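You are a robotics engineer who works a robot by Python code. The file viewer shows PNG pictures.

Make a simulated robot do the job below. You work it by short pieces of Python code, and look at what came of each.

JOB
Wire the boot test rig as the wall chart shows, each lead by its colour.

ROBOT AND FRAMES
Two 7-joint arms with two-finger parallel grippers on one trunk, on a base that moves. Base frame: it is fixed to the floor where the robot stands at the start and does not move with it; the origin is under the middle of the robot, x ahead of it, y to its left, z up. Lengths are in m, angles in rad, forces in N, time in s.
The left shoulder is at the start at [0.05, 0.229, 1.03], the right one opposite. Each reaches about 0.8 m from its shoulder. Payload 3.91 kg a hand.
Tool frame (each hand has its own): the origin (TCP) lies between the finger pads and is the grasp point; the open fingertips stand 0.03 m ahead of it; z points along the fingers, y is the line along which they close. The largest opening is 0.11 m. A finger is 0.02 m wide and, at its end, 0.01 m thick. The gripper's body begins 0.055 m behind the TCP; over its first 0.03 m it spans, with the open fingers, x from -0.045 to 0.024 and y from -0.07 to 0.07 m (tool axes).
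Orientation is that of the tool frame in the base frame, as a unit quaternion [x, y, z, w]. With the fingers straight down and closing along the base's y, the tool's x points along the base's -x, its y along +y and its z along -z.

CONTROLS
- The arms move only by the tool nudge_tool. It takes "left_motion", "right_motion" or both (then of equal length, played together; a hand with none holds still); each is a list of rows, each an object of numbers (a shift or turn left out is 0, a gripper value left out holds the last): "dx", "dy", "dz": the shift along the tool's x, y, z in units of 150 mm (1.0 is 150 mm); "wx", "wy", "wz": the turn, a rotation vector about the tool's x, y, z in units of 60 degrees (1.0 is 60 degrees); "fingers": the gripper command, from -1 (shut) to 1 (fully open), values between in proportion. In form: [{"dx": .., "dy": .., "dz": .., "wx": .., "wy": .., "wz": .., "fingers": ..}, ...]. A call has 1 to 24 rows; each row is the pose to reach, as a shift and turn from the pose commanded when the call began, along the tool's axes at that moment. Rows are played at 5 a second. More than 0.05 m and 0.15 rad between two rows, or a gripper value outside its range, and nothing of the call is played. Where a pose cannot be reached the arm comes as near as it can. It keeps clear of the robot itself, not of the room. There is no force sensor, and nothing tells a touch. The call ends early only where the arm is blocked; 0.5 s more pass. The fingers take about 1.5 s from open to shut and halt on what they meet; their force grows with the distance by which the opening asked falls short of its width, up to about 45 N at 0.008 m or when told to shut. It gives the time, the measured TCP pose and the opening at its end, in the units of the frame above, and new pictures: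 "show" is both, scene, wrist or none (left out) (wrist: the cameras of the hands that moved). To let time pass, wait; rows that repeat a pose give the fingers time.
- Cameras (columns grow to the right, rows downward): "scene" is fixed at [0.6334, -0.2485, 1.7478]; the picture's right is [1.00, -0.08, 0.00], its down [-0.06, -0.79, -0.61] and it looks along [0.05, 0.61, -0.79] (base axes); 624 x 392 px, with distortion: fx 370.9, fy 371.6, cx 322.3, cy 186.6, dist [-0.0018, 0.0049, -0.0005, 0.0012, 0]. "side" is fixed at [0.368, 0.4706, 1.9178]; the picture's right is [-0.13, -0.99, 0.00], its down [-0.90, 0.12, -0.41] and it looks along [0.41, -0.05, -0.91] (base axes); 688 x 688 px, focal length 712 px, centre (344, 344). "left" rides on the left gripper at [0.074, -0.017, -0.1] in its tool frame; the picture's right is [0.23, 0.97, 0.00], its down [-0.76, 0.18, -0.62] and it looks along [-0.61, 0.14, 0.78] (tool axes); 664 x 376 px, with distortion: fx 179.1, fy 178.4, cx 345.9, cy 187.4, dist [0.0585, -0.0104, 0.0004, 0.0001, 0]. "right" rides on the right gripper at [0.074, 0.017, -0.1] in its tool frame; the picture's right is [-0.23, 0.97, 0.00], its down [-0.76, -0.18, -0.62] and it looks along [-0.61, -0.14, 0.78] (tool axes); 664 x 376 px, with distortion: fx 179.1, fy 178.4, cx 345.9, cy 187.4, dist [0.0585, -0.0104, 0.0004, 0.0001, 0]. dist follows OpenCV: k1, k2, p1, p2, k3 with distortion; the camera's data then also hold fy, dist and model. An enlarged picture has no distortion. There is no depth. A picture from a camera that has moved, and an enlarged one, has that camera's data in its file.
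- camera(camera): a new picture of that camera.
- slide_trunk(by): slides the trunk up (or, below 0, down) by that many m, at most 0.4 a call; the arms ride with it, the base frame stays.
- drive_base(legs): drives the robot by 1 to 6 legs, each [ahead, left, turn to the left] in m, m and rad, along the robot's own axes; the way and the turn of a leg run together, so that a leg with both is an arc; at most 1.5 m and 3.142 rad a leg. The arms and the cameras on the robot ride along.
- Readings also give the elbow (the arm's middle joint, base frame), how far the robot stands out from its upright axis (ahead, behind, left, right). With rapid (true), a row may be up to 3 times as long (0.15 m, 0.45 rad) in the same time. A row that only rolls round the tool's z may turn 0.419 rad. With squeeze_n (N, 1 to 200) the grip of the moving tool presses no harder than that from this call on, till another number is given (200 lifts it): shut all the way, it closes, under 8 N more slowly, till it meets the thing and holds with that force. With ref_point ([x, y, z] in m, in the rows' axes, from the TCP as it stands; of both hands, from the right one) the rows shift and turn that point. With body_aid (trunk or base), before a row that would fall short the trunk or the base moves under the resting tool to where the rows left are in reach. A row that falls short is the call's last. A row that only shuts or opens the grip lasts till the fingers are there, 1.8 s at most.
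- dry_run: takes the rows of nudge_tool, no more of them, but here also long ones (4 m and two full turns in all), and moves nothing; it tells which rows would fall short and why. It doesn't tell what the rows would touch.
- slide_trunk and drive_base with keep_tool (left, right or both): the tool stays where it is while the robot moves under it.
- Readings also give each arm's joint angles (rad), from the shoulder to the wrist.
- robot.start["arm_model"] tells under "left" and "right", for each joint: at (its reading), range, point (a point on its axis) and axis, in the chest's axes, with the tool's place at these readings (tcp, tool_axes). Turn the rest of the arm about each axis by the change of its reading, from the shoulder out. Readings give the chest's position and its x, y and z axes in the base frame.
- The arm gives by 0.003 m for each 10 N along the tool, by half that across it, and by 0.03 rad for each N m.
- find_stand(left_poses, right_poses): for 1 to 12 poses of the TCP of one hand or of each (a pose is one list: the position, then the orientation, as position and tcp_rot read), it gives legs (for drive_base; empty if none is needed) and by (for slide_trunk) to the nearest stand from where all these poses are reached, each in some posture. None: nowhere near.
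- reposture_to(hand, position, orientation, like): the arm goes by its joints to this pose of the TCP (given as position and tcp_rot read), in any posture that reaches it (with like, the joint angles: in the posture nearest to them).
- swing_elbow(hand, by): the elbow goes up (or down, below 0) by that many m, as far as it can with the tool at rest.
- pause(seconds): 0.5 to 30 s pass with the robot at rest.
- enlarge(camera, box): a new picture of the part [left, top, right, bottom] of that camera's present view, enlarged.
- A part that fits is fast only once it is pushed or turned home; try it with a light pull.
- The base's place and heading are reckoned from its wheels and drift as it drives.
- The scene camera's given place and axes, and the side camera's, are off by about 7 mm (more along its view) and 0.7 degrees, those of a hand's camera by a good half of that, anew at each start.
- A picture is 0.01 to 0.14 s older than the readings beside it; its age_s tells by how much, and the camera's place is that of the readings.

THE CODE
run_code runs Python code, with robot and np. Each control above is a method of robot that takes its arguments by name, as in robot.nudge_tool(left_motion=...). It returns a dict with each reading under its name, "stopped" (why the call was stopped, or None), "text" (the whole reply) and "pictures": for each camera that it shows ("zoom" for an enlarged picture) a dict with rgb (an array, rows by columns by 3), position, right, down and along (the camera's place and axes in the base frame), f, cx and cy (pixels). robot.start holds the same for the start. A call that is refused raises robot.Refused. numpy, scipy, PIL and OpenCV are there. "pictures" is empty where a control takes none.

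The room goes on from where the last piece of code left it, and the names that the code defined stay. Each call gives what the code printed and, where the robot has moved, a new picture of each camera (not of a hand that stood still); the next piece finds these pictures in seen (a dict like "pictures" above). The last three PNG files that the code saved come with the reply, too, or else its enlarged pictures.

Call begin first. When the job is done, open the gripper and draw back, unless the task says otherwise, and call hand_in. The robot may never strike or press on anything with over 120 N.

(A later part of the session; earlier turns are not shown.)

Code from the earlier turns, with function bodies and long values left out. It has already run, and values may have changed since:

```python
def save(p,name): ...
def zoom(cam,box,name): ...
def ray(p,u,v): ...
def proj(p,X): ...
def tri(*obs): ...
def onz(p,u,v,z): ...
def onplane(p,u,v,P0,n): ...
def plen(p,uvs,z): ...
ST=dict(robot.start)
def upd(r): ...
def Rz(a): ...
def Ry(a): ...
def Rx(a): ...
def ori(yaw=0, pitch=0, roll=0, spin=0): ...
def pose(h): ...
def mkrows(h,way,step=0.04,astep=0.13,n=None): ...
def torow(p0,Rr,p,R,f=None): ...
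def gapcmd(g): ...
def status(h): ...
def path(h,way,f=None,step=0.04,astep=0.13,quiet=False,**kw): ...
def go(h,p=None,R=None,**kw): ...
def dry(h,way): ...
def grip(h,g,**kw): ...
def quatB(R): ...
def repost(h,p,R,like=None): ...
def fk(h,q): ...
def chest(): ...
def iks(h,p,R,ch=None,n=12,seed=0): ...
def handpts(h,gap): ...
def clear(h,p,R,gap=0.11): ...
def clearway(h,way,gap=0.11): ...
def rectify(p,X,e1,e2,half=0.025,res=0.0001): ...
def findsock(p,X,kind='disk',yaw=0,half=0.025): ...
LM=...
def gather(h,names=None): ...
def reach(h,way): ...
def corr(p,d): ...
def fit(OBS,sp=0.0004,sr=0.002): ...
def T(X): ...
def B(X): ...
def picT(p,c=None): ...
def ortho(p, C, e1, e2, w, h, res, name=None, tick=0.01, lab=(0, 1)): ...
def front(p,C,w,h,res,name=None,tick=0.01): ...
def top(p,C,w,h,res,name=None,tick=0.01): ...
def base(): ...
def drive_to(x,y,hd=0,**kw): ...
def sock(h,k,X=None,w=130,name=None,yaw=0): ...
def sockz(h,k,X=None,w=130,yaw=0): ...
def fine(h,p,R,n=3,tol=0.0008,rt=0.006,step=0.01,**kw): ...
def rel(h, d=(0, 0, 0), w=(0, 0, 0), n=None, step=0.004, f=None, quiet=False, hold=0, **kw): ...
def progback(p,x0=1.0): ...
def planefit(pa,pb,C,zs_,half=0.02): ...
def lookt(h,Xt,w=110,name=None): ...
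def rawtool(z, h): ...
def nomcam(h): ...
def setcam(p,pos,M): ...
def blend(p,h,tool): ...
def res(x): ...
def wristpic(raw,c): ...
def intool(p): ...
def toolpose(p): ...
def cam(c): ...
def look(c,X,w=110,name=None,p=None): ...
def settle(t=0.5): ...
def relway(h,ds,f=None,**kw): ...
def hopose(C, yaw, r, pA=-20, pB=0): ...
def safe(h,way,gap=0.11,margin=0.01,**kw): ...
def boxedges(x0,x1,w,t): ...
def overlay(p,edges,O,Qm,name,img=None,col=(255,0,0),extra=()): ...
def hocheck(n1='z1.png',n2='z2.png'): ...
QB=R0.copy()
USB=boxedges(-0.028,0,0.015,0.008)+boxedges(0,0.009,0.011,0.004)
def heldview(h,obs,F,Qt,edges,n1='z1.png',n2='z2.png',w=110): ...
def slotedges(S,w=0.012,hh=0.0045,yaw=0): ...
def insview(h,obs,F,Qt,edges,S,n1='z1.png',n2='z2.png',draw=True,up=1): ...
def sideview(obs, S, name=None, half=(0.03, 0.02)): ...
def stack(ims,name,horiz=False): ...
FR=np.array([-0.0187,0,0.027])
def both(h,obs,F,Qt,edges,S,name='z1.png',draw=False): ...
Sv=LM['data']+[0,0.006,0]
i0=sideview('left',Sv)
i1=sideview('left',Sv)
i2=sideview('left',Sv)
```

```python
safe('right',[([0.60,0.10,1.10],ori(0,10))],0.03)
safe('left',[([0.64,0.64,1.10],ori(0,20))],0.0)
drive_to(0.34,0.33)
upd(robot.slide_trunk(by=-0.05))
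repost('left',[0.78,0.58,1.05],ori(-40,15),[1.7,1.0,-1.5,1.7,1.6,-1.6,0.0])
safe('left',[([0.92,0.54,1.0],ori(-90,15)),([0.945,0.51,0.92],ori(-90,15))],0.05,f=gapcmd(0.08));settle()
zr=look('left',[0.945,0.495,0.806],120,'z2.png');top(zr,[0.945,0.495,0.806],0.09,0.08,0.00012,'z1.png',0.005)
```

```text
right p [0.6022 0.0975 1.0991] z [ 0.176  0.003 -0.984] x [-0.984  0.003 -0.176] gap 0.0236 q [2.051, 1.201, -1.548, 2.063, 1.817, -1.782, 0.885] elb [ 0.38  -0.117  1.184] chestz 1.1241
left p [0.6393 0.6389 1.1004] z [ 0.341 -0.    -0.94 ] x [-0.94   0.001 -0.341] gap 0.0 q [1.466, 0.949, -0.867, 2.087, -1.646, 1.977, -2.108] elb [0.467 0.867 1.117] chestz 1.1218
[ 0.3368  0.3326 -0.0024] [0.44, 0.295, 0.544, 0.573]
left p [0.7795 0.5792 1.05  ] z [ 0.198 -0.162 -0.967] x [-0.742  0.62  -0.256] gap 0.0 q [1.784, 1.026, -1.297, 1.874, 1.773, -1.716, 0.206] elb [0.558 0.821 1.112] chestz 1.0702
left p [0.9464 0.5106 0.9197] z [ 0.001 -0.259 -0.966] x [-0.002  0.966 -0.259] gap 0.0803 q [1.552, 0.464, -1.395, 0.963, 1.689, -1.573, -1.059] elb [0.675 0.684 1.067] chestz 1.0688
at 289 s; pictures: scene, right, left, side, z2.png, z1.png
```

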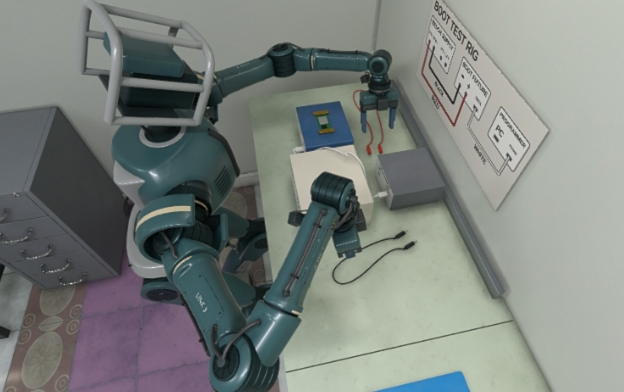

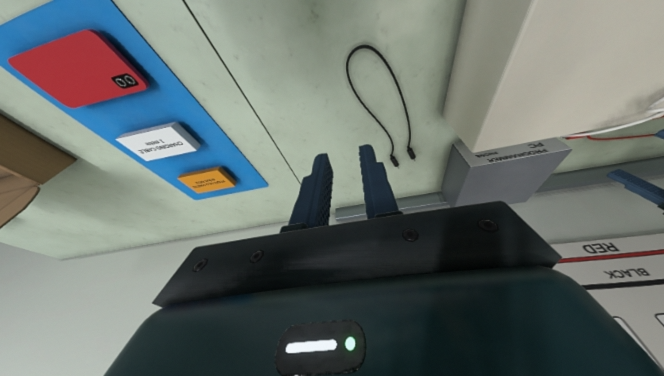

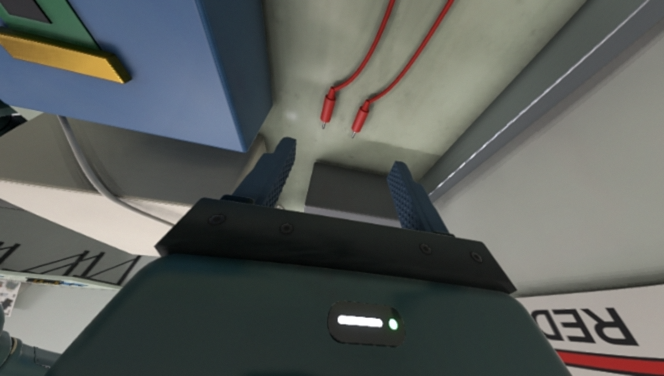

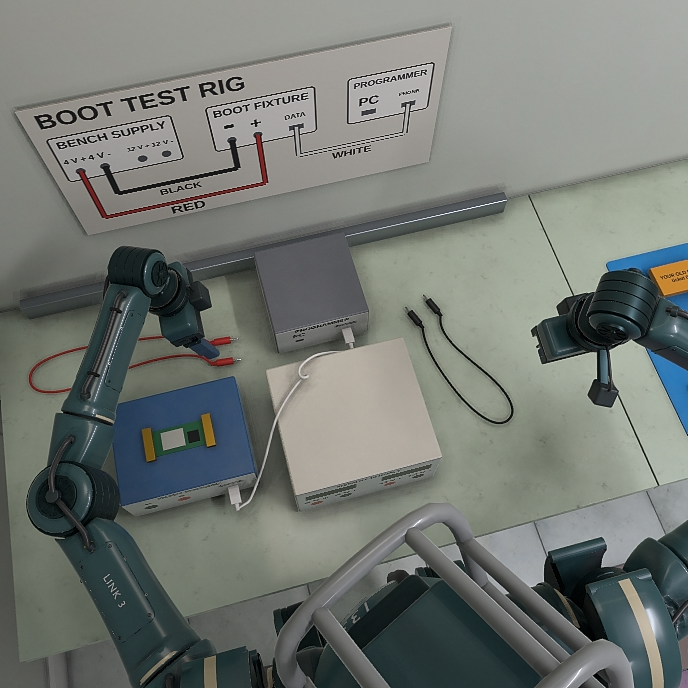

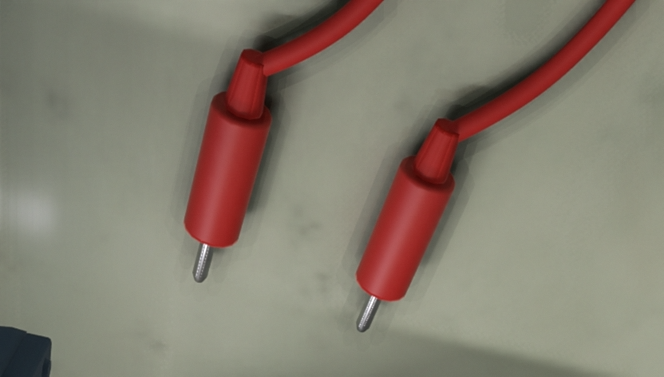

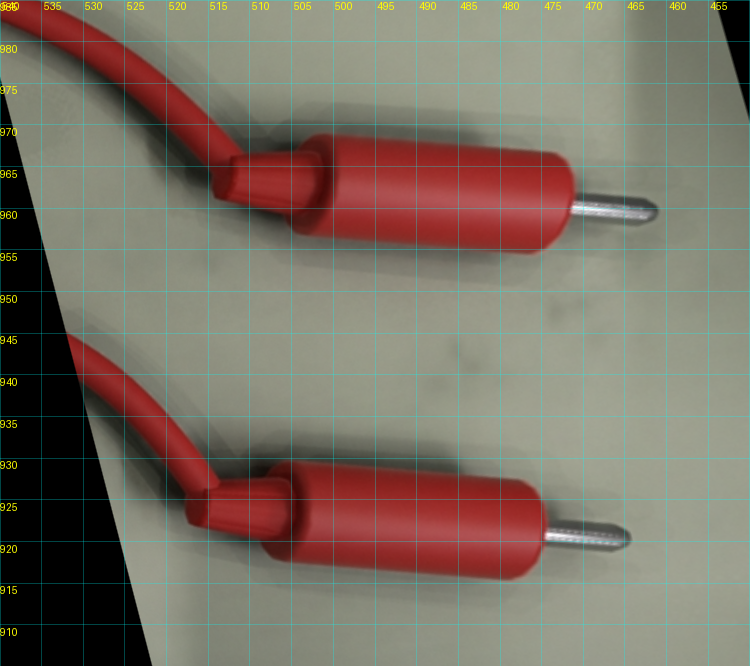

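```python
def ring(x0,r,n=12): 
    c=[(x0,r*np.cos(t),r*np.sin(t)) for t in np.arange(n)*2*np.pi/n];return [(c[i],c[i-1]) for i in range(n)]
BAN=ring(0,0.006,20)+ring(-0.028,0.006,20)+ring(0.0115,0.00175)+[((0,0,0),(0.0135,0,0))]
def approach(h,F,yaw,pitch=15,roll=0,back=0.0175,gap=0.026,dz=0.0,name='z1.png'):
    Qw=Rz(yaw);R=ori(yaw,pitch,roll);G=np.array(F)-back*Qw[:,0];tgt=G-(0.0275+dz)*R[:,2]
    print('clear',clear(h,tgt,R,gap))
    if not safe(h,[(tgt-0.035*R[:,2],R)],gap,0.004,f=gapcmd(gap),step=0.025):return
    settle();go(h,tgt-0.014*R[:,2],R,step=0.006,quiet=True);settle()
    z=lookt(h,[0,0,0.035],110);t_,R_=toolpose(z)
    rel(h,tgt-t_,step=0.003);settle()
    z=lookt(h,[0,0,0.03],110);t_,R_=toolpose(z);overlay(z,BAN,np.array(F),Qw,name);print('err',t_-tgt)
    return R_.T@(np.array(F)-t_),R_.T@Qw
Ft,Qt=approach('left',[0.9606,0.4745,0.806],-94.4);print(Ft,Qt)
```

```text
clear (np.float64(0.0015), 'table')
left p [0.9615 0.5092 0.8662] z [-0.023 -0.251 -0.968] x [ 0.077  0.965 -0.252] gap 0.0256 q [1.485, 0.38, -1.456, 0.792, 1.696, -1.492, -1.248] elb [0.685 0.657 1.052] chestz 1.0735
left moved [ -3.2499  -4.1205 -13.2   ] rot [ 0.16 -0.02  0.  ] at [0.9617 0.498  0.8323] gap 0.0256 chestz 1.0733
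err [-0.0016 -0.0008  0.0003]
[-0.0159  0.0016  0.0321] [[-0.9654  0.003  -0.2607]
 [ 0.0034  1.     -0.0012]
 [ 0.2606 -0.002  -0.9654]]
at 295 s; pictures: scene, left, side, z1.png
```

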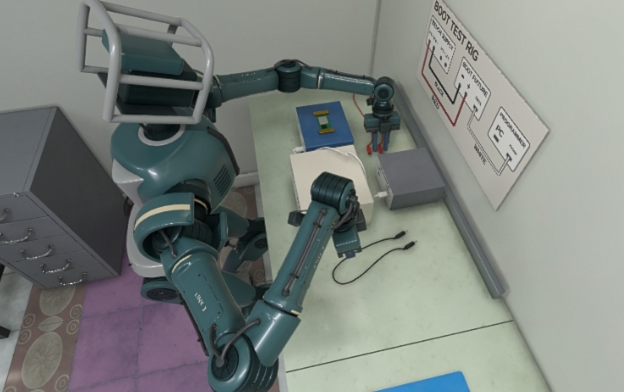

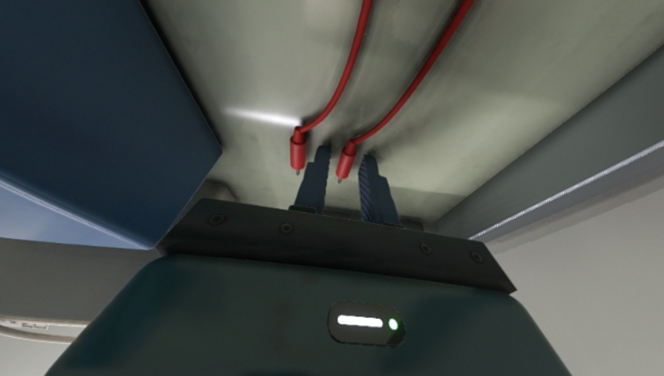

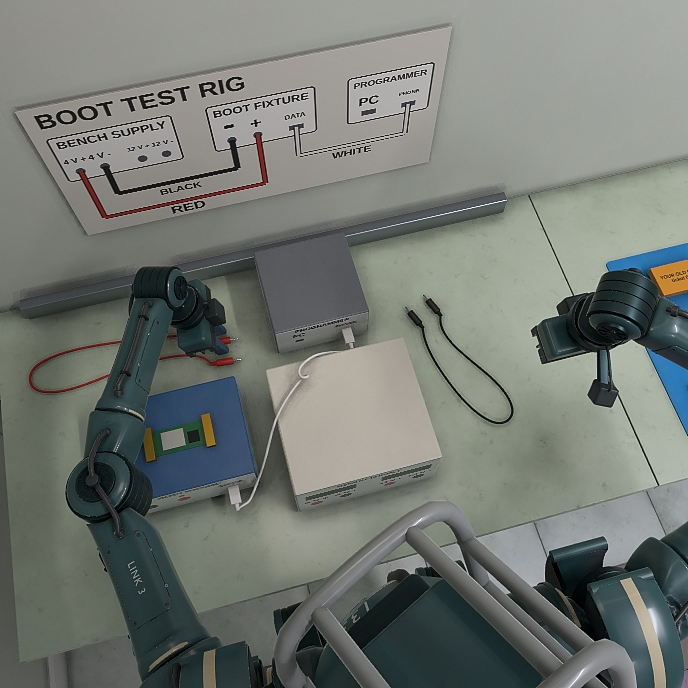

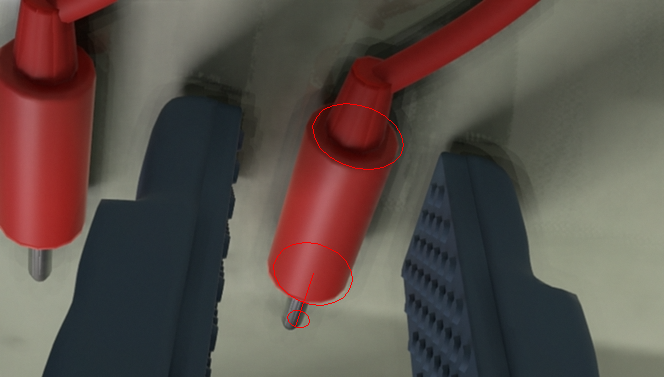

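```python
grip('left',0.0,squeeze_n=45);settle()
rel('left',[0,0,0.05],step=0.008);settle()
FL=Ft.copy();FL[1]=0;QL=ori(0,15).T
heldview('left',None,FL,QL,BAN,'z1.png');print(ST['left_finger_gap'])
safe('left',[([0.93,0.56,0.99],ori(-85,15)),([0.84,0.72,1.0],ori(-50,15)),([0.74,0.74,0.98],ori(-20,15))],0.012,step=0.025,astep=0.1);settle()
```

```text
gap 0.0106
left moved [-0.9513  1.2309 50.9   ] rot [0. 0. 0.] at [0.9605 0.4991 0.8832] gap 0.0106 chestz 1.0733
0.0106
left p [0.7389 0.7393 0.9815] z [ 0.241 -0.083 -0.967] x [-0.908  0.332 -0.255] gap 0.0106 q [1.623, 1.503, -1.311, 1.962, 1.66, -1.604, 0.126] elb [0.429 0.869 1.078] chestz 1.071
at 305 s; pictures: scene, left, side, z1.png
```

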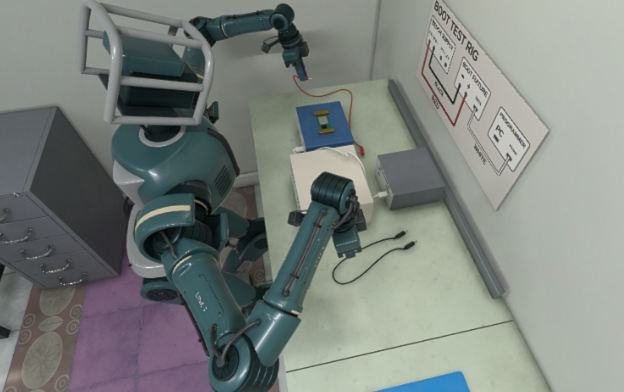

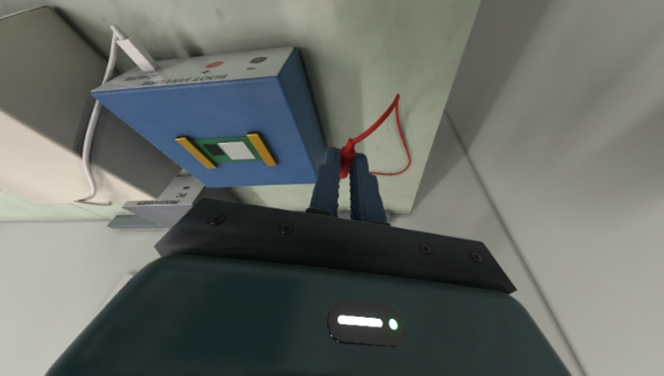

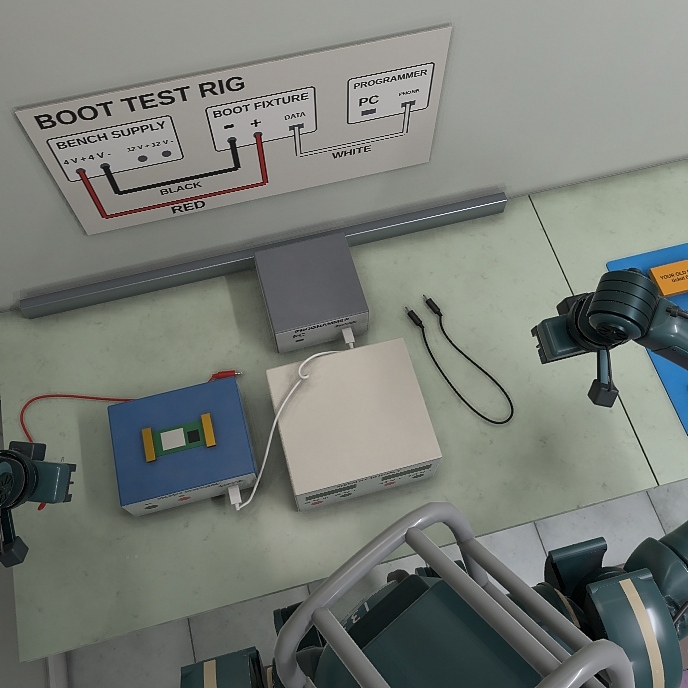

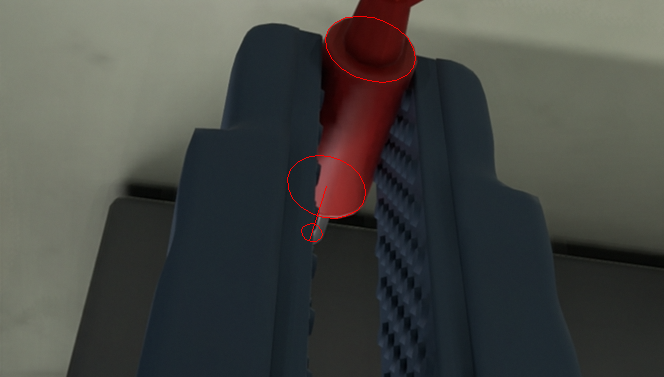

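```python
drive_to(0.22,0.36)
safe('left',[([0.63,0.68,0.92],ori(0,15)),([0.645,0.60,0.885],ori(0,15))],0.012,step=0.02);settle()
Rob=ori(10,0,50)
w=[([0.56,0.30,1.02],ori(5,0,25)),([0.585,0.44,0.90],Rob)]
print(clearway('right',w,0.0),reach('right',w))
```

```text
[ 0.2129  0.3638 -0.0024] [0.432, 0.295, 0.597, 0.572]
left p [0.6475 0.6    0.8853] z [ 0.26  -0.    -0.966] x [-0.966 -0.004 -0.26 ] gap 0.0106 q [1.499, 1.063, -1.477, 2.128, 1.328, -1.491, 1.073] elb [0.438 0.852 1.054] chestz 1.0659
(np.float64(0.0061), 'sup') True
at 310 s; pictures: scene, right, left, side
```

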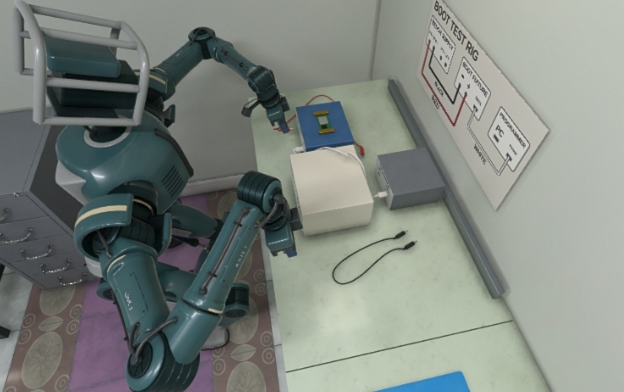

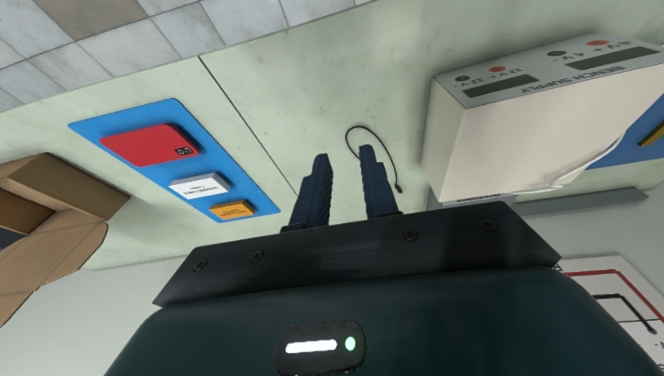

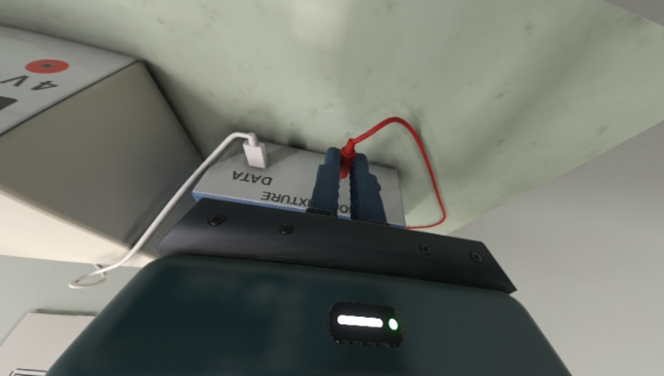

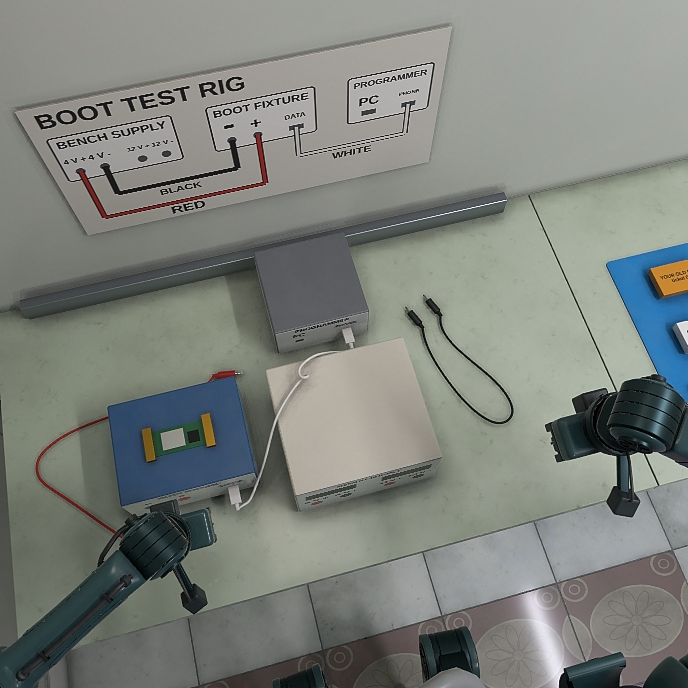

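```python
Rob=ori(180,0,-50)
safe('right',[([0.54,0.20,1.02],ori(80,10)),([0.53,0.30,1.0],ori(165,0,-25)),([0.528,0.45,0.87],Rob)],0.0,f=-1);settle()
S=sockz('right','f+');print(S,S-LM['f+'] if S is not None else None)
def preinsert(h,F,Qt,S,d=0.0135+0.005,yaw=0):
    R=Rz(yaw)@Qt.T;return np.array(S)-d*Rz(yaw)[:,0]-R@F,R
tgt,R=preinsert('left',FL,QL,LM['f+'],yaw=-0.3)
print(clear('left',tgt,R,0.012))
go('left',tgt,R,step=0.006);settle()
zB,zA=both('left','right',FL,QL,BAN,LM['f+'],draw=True)
```

```text
right p [0.5285 0.4477 0.8714] z [-0.     0.765 -0.644] x [ 1.     0.001 -0.   ] gap 0.0003 q [1.29, 0.496, -1.548, 2.164, 1.206, -0.749, -1.443] elb [0.536 0.002 0.984] chestz 1.0613
None None
(np.float64(0.0264), 'fix')
left p [0.6622 0.5919 0.8671] z [ 0.256  0.001 -0.967] x [-0.967  0.006 -0.256] gap 0.0106 q [1.478, 1.012, -1.501, 2.07, 1.297, -1.459, 1.065] elb [0.449 0.843 1.044] chestz 1.0613
code52:15: RuntimeWarning: invalid value encountered in divide
  A=np.array(I).astype(float);lo,hi=np.percentile(A,[0.5,99.5]);I=Image.fromarray(np.clip((A-lo)/(hi-lo)*255,0,255).astype(np.uint8))
code52:15: RuntimeWarning: invalid value encountered in cast
  A=np.array(I).astype(float);lo,hi=np.percentile(A,[0.5,99.5]);I=Image.fromarray(np.clip((A-lo)/(hi-lo)*255,0,255).astype(np.uint8))
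front [0.6855 0.5916 0.8406] axis [ 1.0001 -0.0056 -0.001 ] socket-front [17.7723  0.0655 -0.673 ]
at 320 s; pictures: scene, right, left, side, z1.png
```

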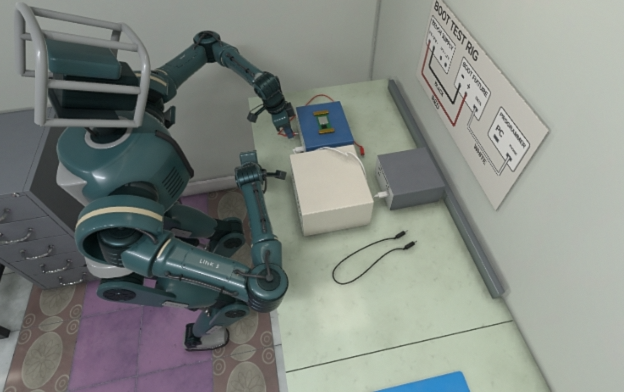

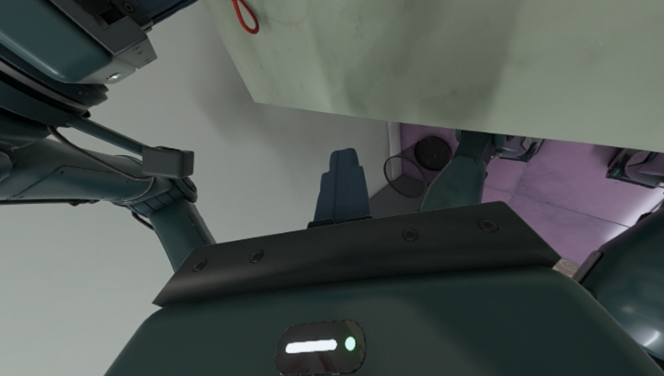

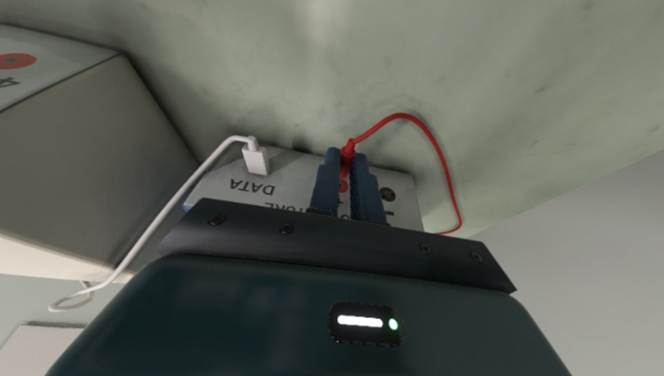

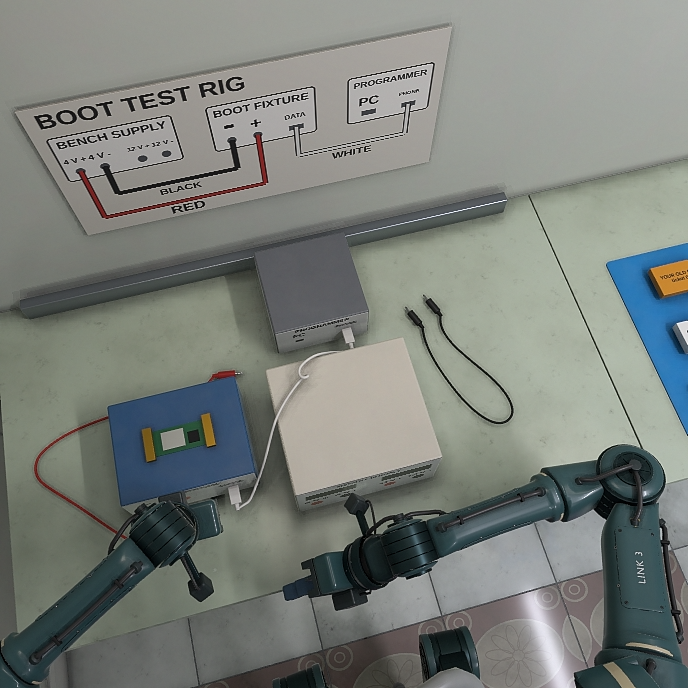

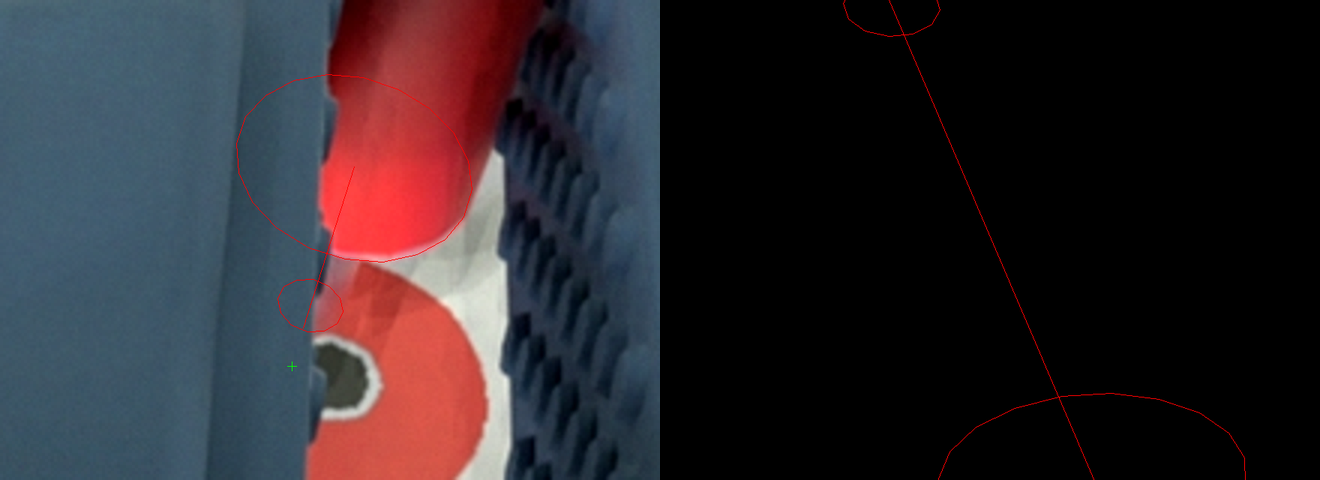

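```python
Rob=ori(153,0,-50)
safe('right',[([0.572,0.465,0.872],Rob)],0.0);settle()
zB,zA=both('left','right',FL,QL,BAN,LM['f+'],draw=True)
z,s_=sock('right','f-');print(s_)
```

```text
right p [0.5709 0.4669 0.8704] z [ 0.349  0.685 -0.64 ] x [ 0.892 -0.453  0.001] gap 0.0003 q [1.173, 0.363, -1.47, 2.164, 0.668, -1.049, -0.815] elb [0.537 0.043 0.947] chestz 1.0613
front [0.6855 0.5916 0.8407] axis [ 1.     -0.0056 -0.001 ] socket-front [17.7712  0.0656 -0.7234]
(array([330.4789, 195.6339]), array([0.7034, 0.6475, 0.8382]), np.float64(18.0), np.float64(18.1))
at 322 s; pictures: scene, right, side, z1.png
```

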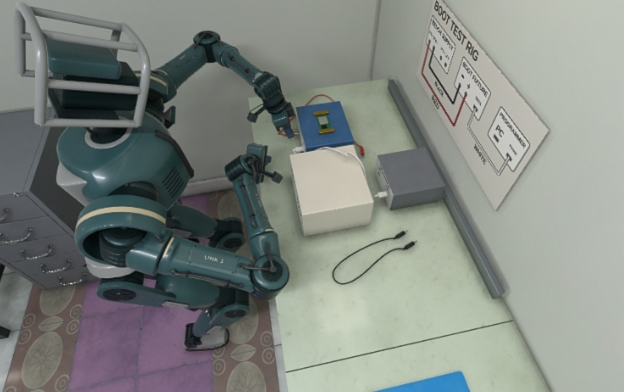

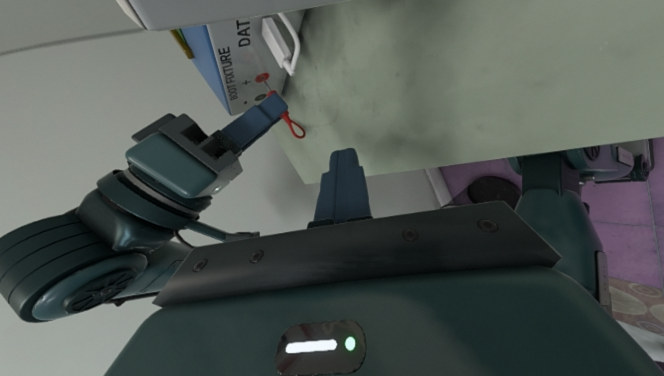

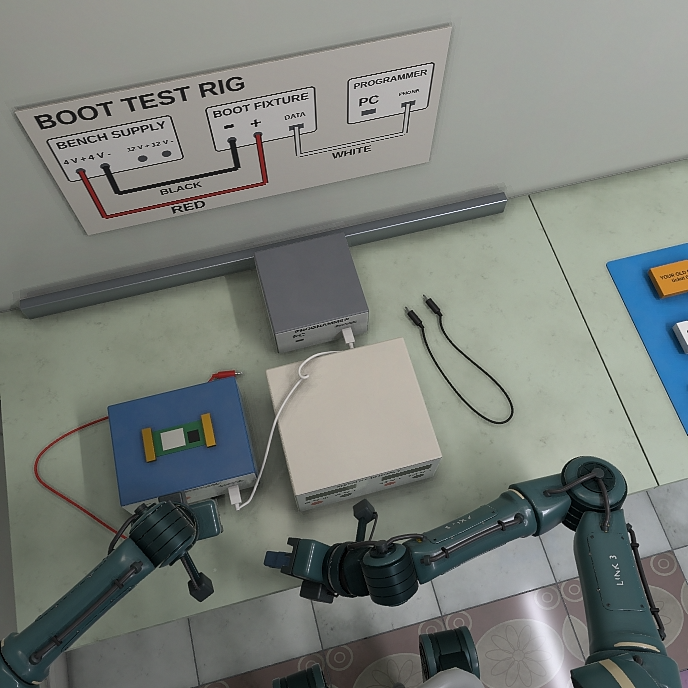

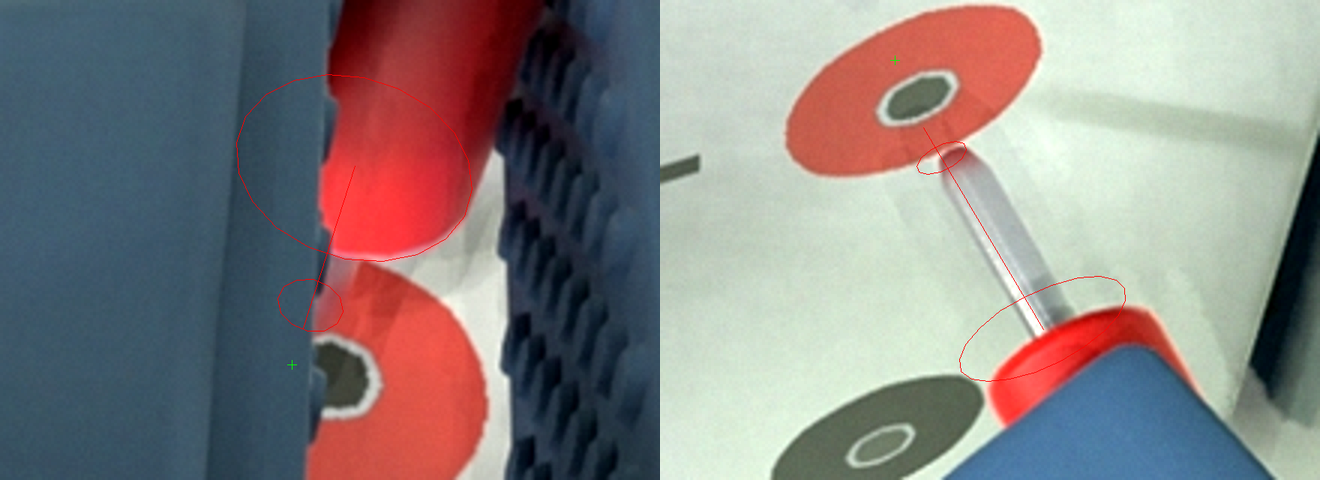

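```python
def tri2(zB,zA,a,b):
    k=880/660;return tri((zB['big'],a[0]*k,a[1]*k),(zA['big'],(b[0]-660)*k,b[1]*k))
S_,e1=tri2(zB,zA,(327,378),(917,97));P_,e2=tri2(zB,zA,(308,332),(953,149));Fb,e3=tri2(zB,zA,(355,168),(1072,357))
print(S_,e1,P_,e2,Fb,e3,(S_-P_)*1000,(P_-Fb)*1000)
```

```text
[0.7023 0.5936 0.84  ] [0.0009 0.0009] [0.698  0.5917 0.8404] [0.001 0.001] [0.684  0.5915 0.8407] [0.001 0.001] [ 4.2867  1.8137 -0.3892] [13.9909  0.2585 -0.3344]
at 322 s; pictures: none, as the robot has not moved
```

```python
rel('left',[0.0025,0.0018,-0.0002],n=4,hold=1);settle()
zB,zA=both('left','right',FL,QL,BAN,LM['f+'])
```

```text
left moved [ 1.4038  0.7275 -1.1   ] rot [0. 0. 0.] at [0.6635 0.5926 0.8661] gap 0.0106 chestz 1.0613
front [0.687  0.5919 0.8396] axis [ 1.0001 -0.0059 -0.001 ] socket-front [16.2101 -0.208   0.327 ]
at 323 s; pictures: scene, side, z1.png
```

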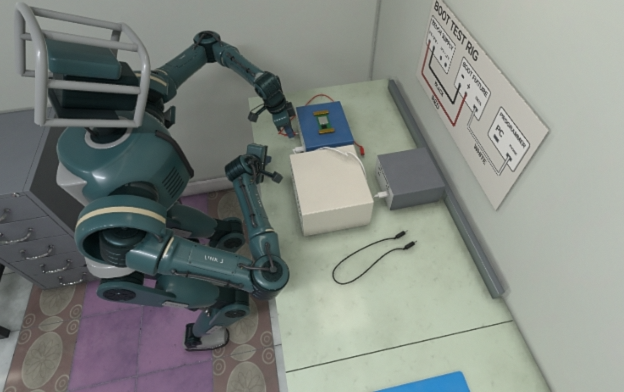

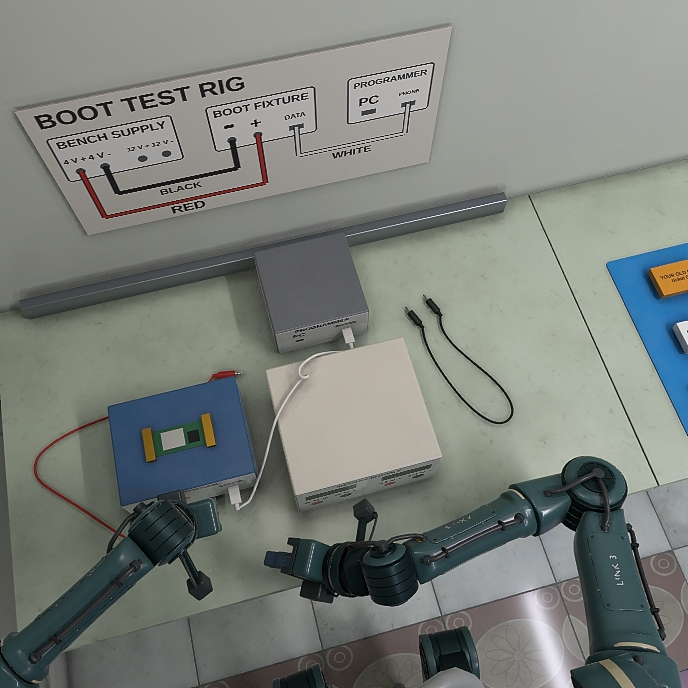

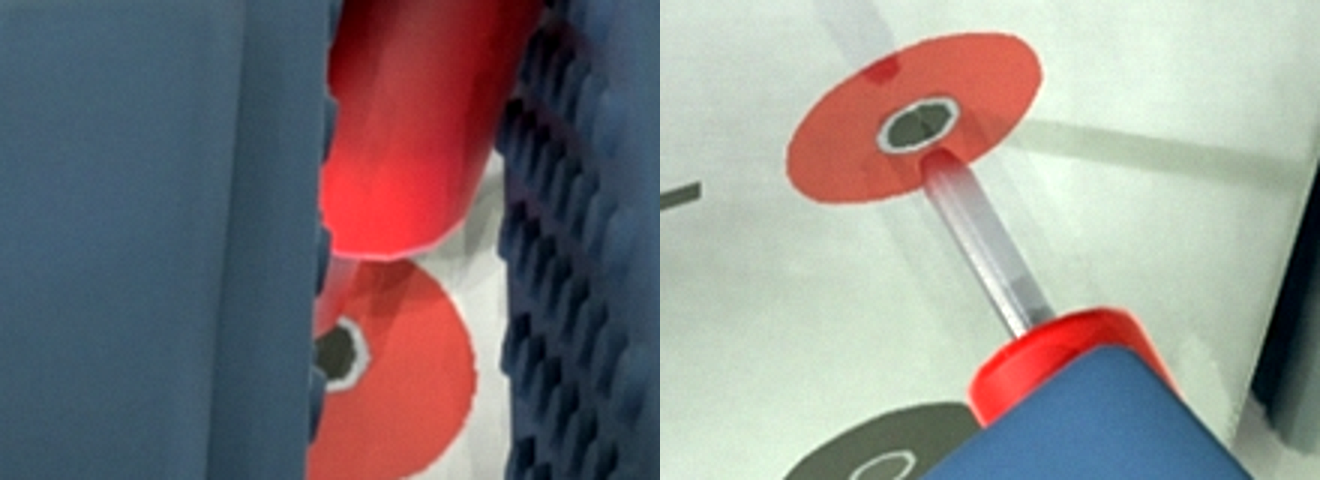

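```python
S_,e1=tri2(zB,zA,(315,352),(918,124));P_,e2=tri2(zB,zA,(308,332),(934,149));d=S_-P_;print(d*1000)
rel('left',[0.001,d[1],d[2]],n=3,hold=1);settle()
zB,zA=both('left','right',FL,QL,BAN,LM['f+'])
```

```text
[ 1.9615  0.7225 -0.2252]
left moved [1.3071 1.5464 1.5   ] rot [0. 0. 0.] at [0.6647 0.5941 0.8676] gap 0.0106 chestz 1.0613
front [0.6878 0.5944 0.8407] axis [ 1.     -0.0042 -0.002 ] socket-front [15.4254 -2.7216 -0.7857]
at 325 s; pictures: scene, side, z1.png
```

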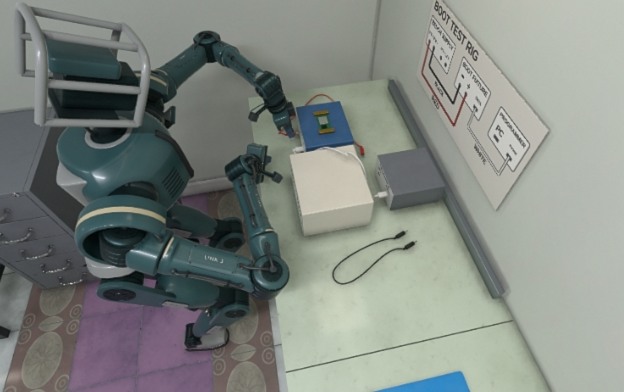

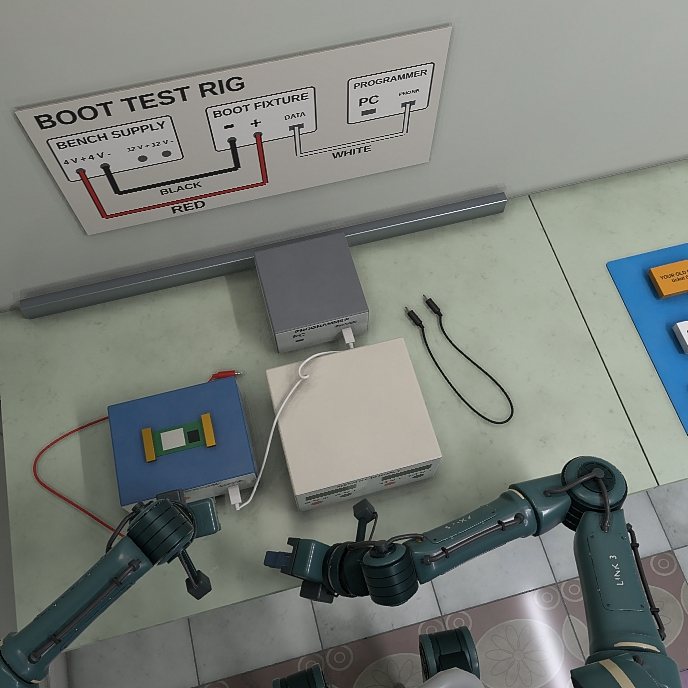

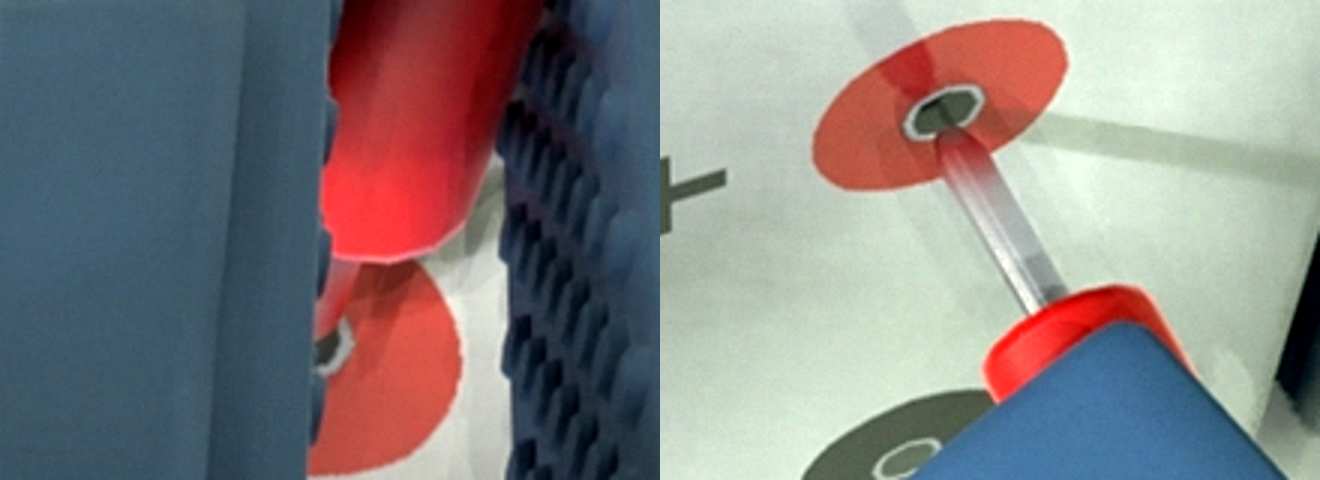

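```python
S_,e1=tri2(zB,zA,(300,337),(944,112));P_,e2=tri2(zB,zA,(308,332),(950,131));d=S_-P_;print(d*1000)
rel('left',[0.006,-0.0002,0],n=6,hold=1);settle()
zB,zA=both('left','right',FL,QL,BAN,LM['f+'])
```

```text
[ 1.0033 -0.2807 -0.2711]
left moved [ 5.9895 -0.4648 -1.5   ] rot [0.11 0.11 0.13] at [0.6706 0.5935 0.8661] gap 0.0106 chestz 1.0613
front [0.6939 0.5931 0.8392] axis [ 0.9999 -0.0039 -0.0053] socket-front [ 9.3063 -1.4308  0.7755]
at 327 s; pictures: scene, left, side, z1.png
```

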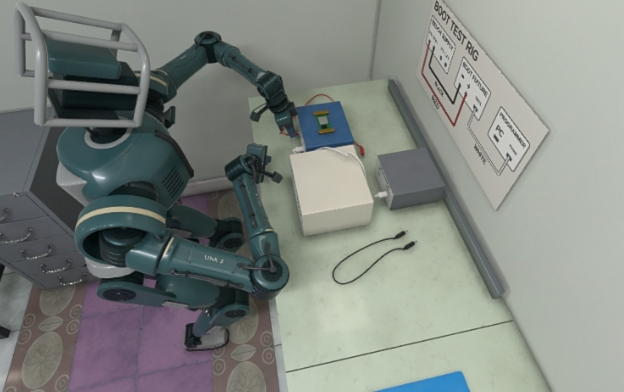

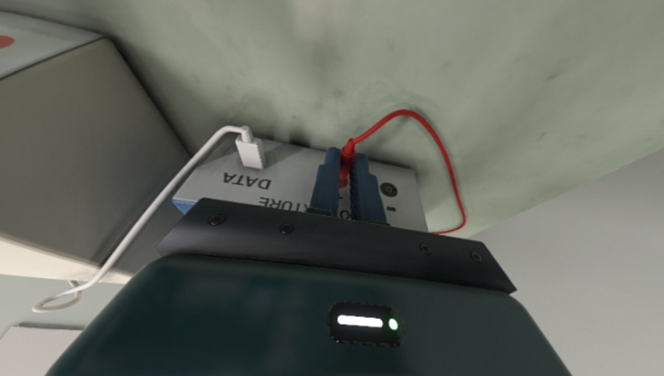

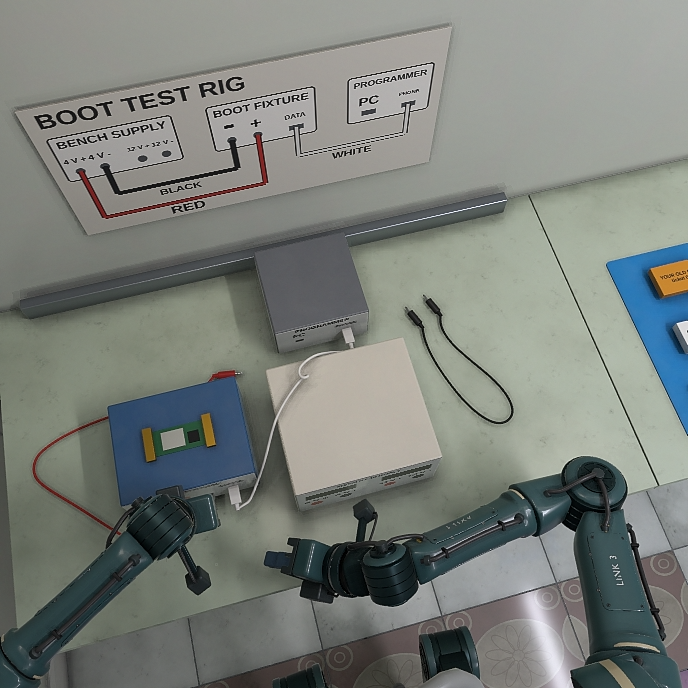

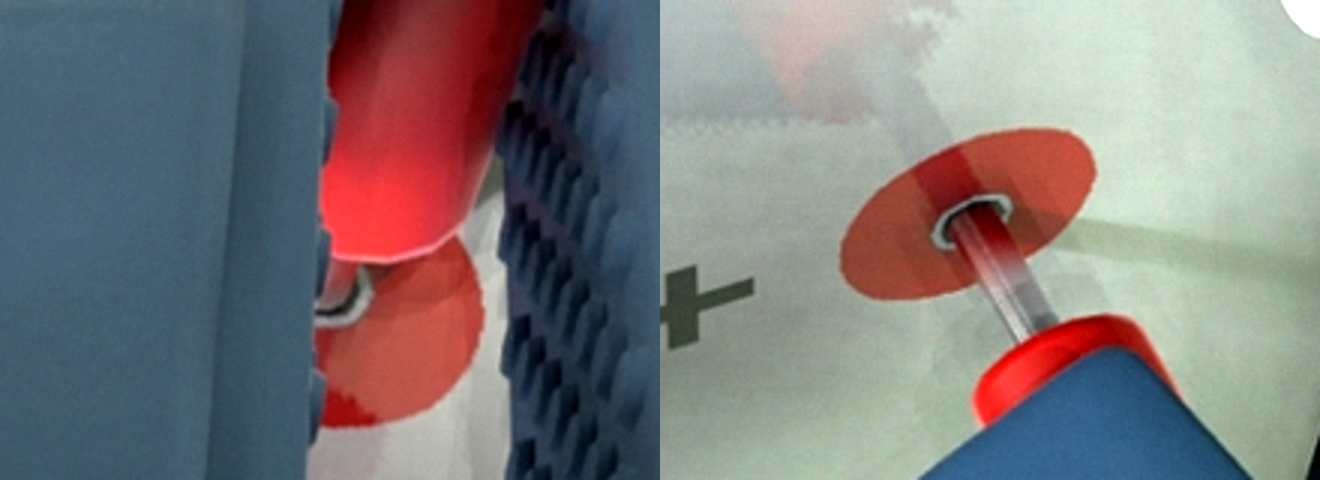

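```python
Sv=LM['f+']+[0,0.002,0]
rel('left',[0.009,0,0],n=9,hold=1);settle()
i0=sideview('right',Sv)
rel('left',[0.003,0,0],n=4,hold=1);settle()
i1=sideview('right',Sv)
stack([i.crop((100,20,642,400)) for i in(i0,i1)],'z2.png',True)
zB,zA=both('left','right',FL,QL,BAN,LM['f+'])
```

```text
left moved [4.639  0.0106 0.3   ] rot [ 0.04  0.45 -0.11] at [0.6754 0.5935 0.8664] gap 0.0106 chestz 1.0615
left moved [ 3.3241 -0.0226  0.2   ] rot [0. 0. 0.] at [0.6787 0.5935 0.8666] gap 0.0106 chestz 1.0615
front [0.7029 0.5934 0.8399] axis [ 0.9999 -0.0051 -0.0134] socket-front [ 0.2947 -1.7589  0.0795]
at 331 s; pictures: scene, left, side, z2.png, z1.png
```

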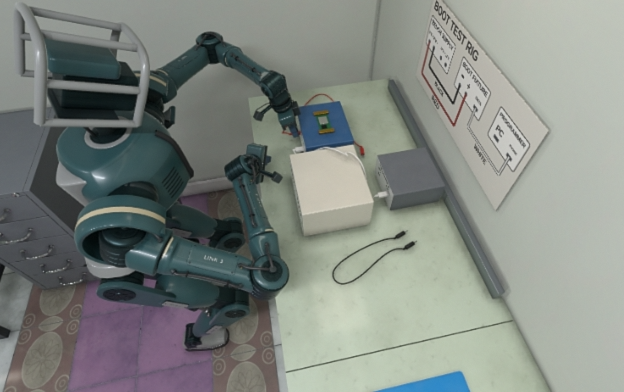

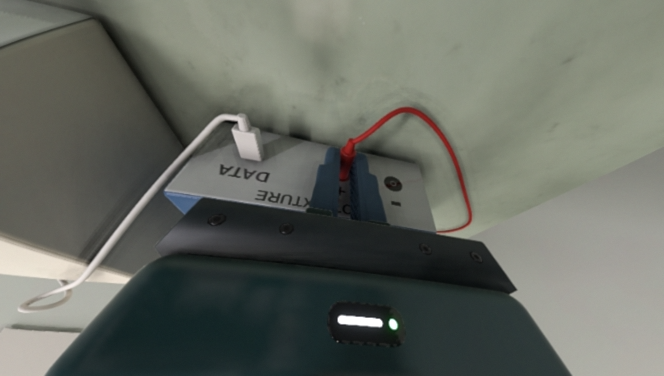

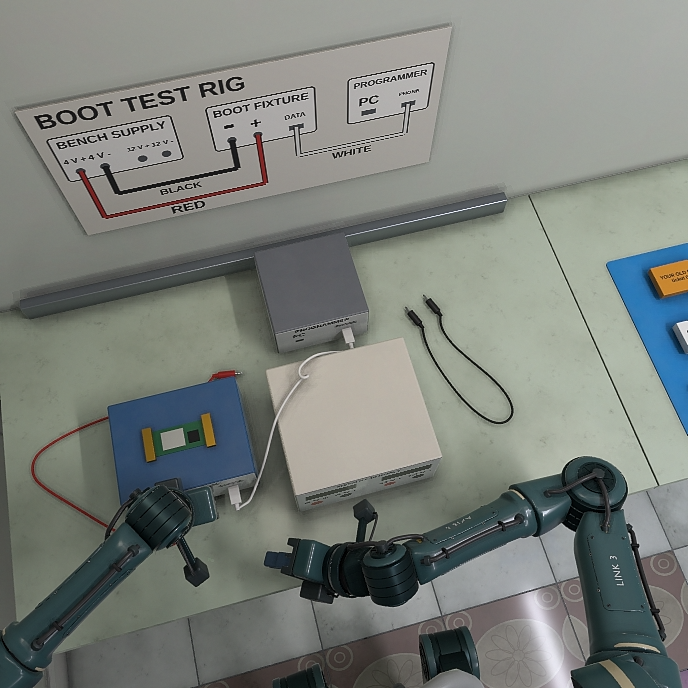

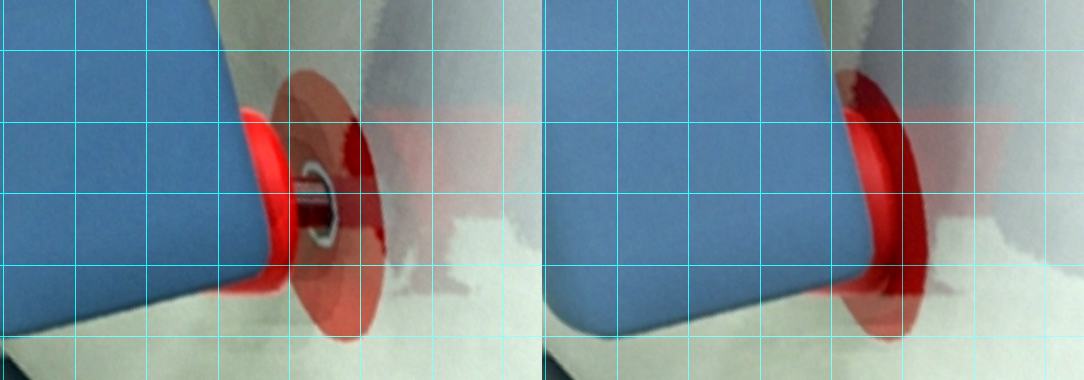

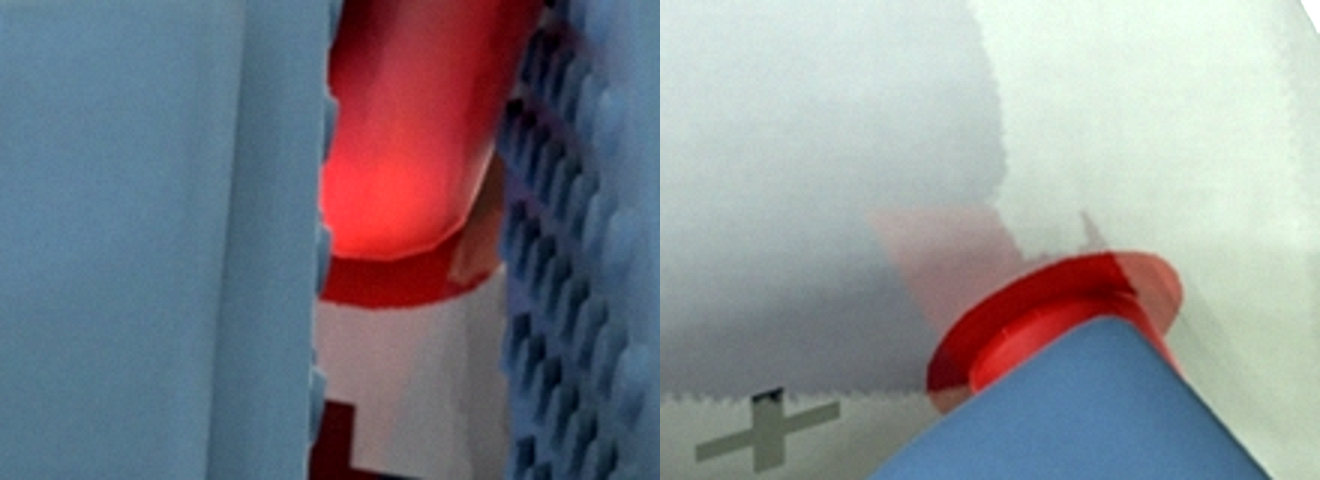

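```python
def finish(h,obs,Sv,back=0.006,gap=0.022):
    rel(h,[0.0015,0,0],n=3,hold=1);settle()
    i0=sideview(obs,Sv)
    rel(h,[-back,0,0],n=6,hold=1);settle()
    i1=sideview(obs,Sv)
    rel(h,[0.001,0,0],n=2,hold=1,quiet=True)
    grip(h,gap);settle()
    rel(h,-0.045*pose(h)[1][:,2],step=0.004);settle()
    i2=sideview(obs,Sv)
    stack([i.crop((150,20,550,400)) for i in(i0,i1,i2)],'z2.png',True)
finish('left','right',Sv)
```

```text
left moved [1.9354 0.1553 1.2   ] rot [0.11 0.11 0.13] at [0.6807 0.5936 0.8677] gap 0.0106 chestz 1.0615
left moved [-0.3841  0.15   -0.5   ] rot [-0.17 -1.03 -0.13] at [0.6803 0.5937 0.8672] gap 0.0106 chestz 1.0615
gap 0.0218
left moved [-11.2515  -0.4742  43.1   ] rot [-0.   -0.01  0.01] at [0.6681 0.5938 0.9103] gap 0.0218 chestz 1.0615
at 340 s; pictures: scene, left, side, z2.png
```

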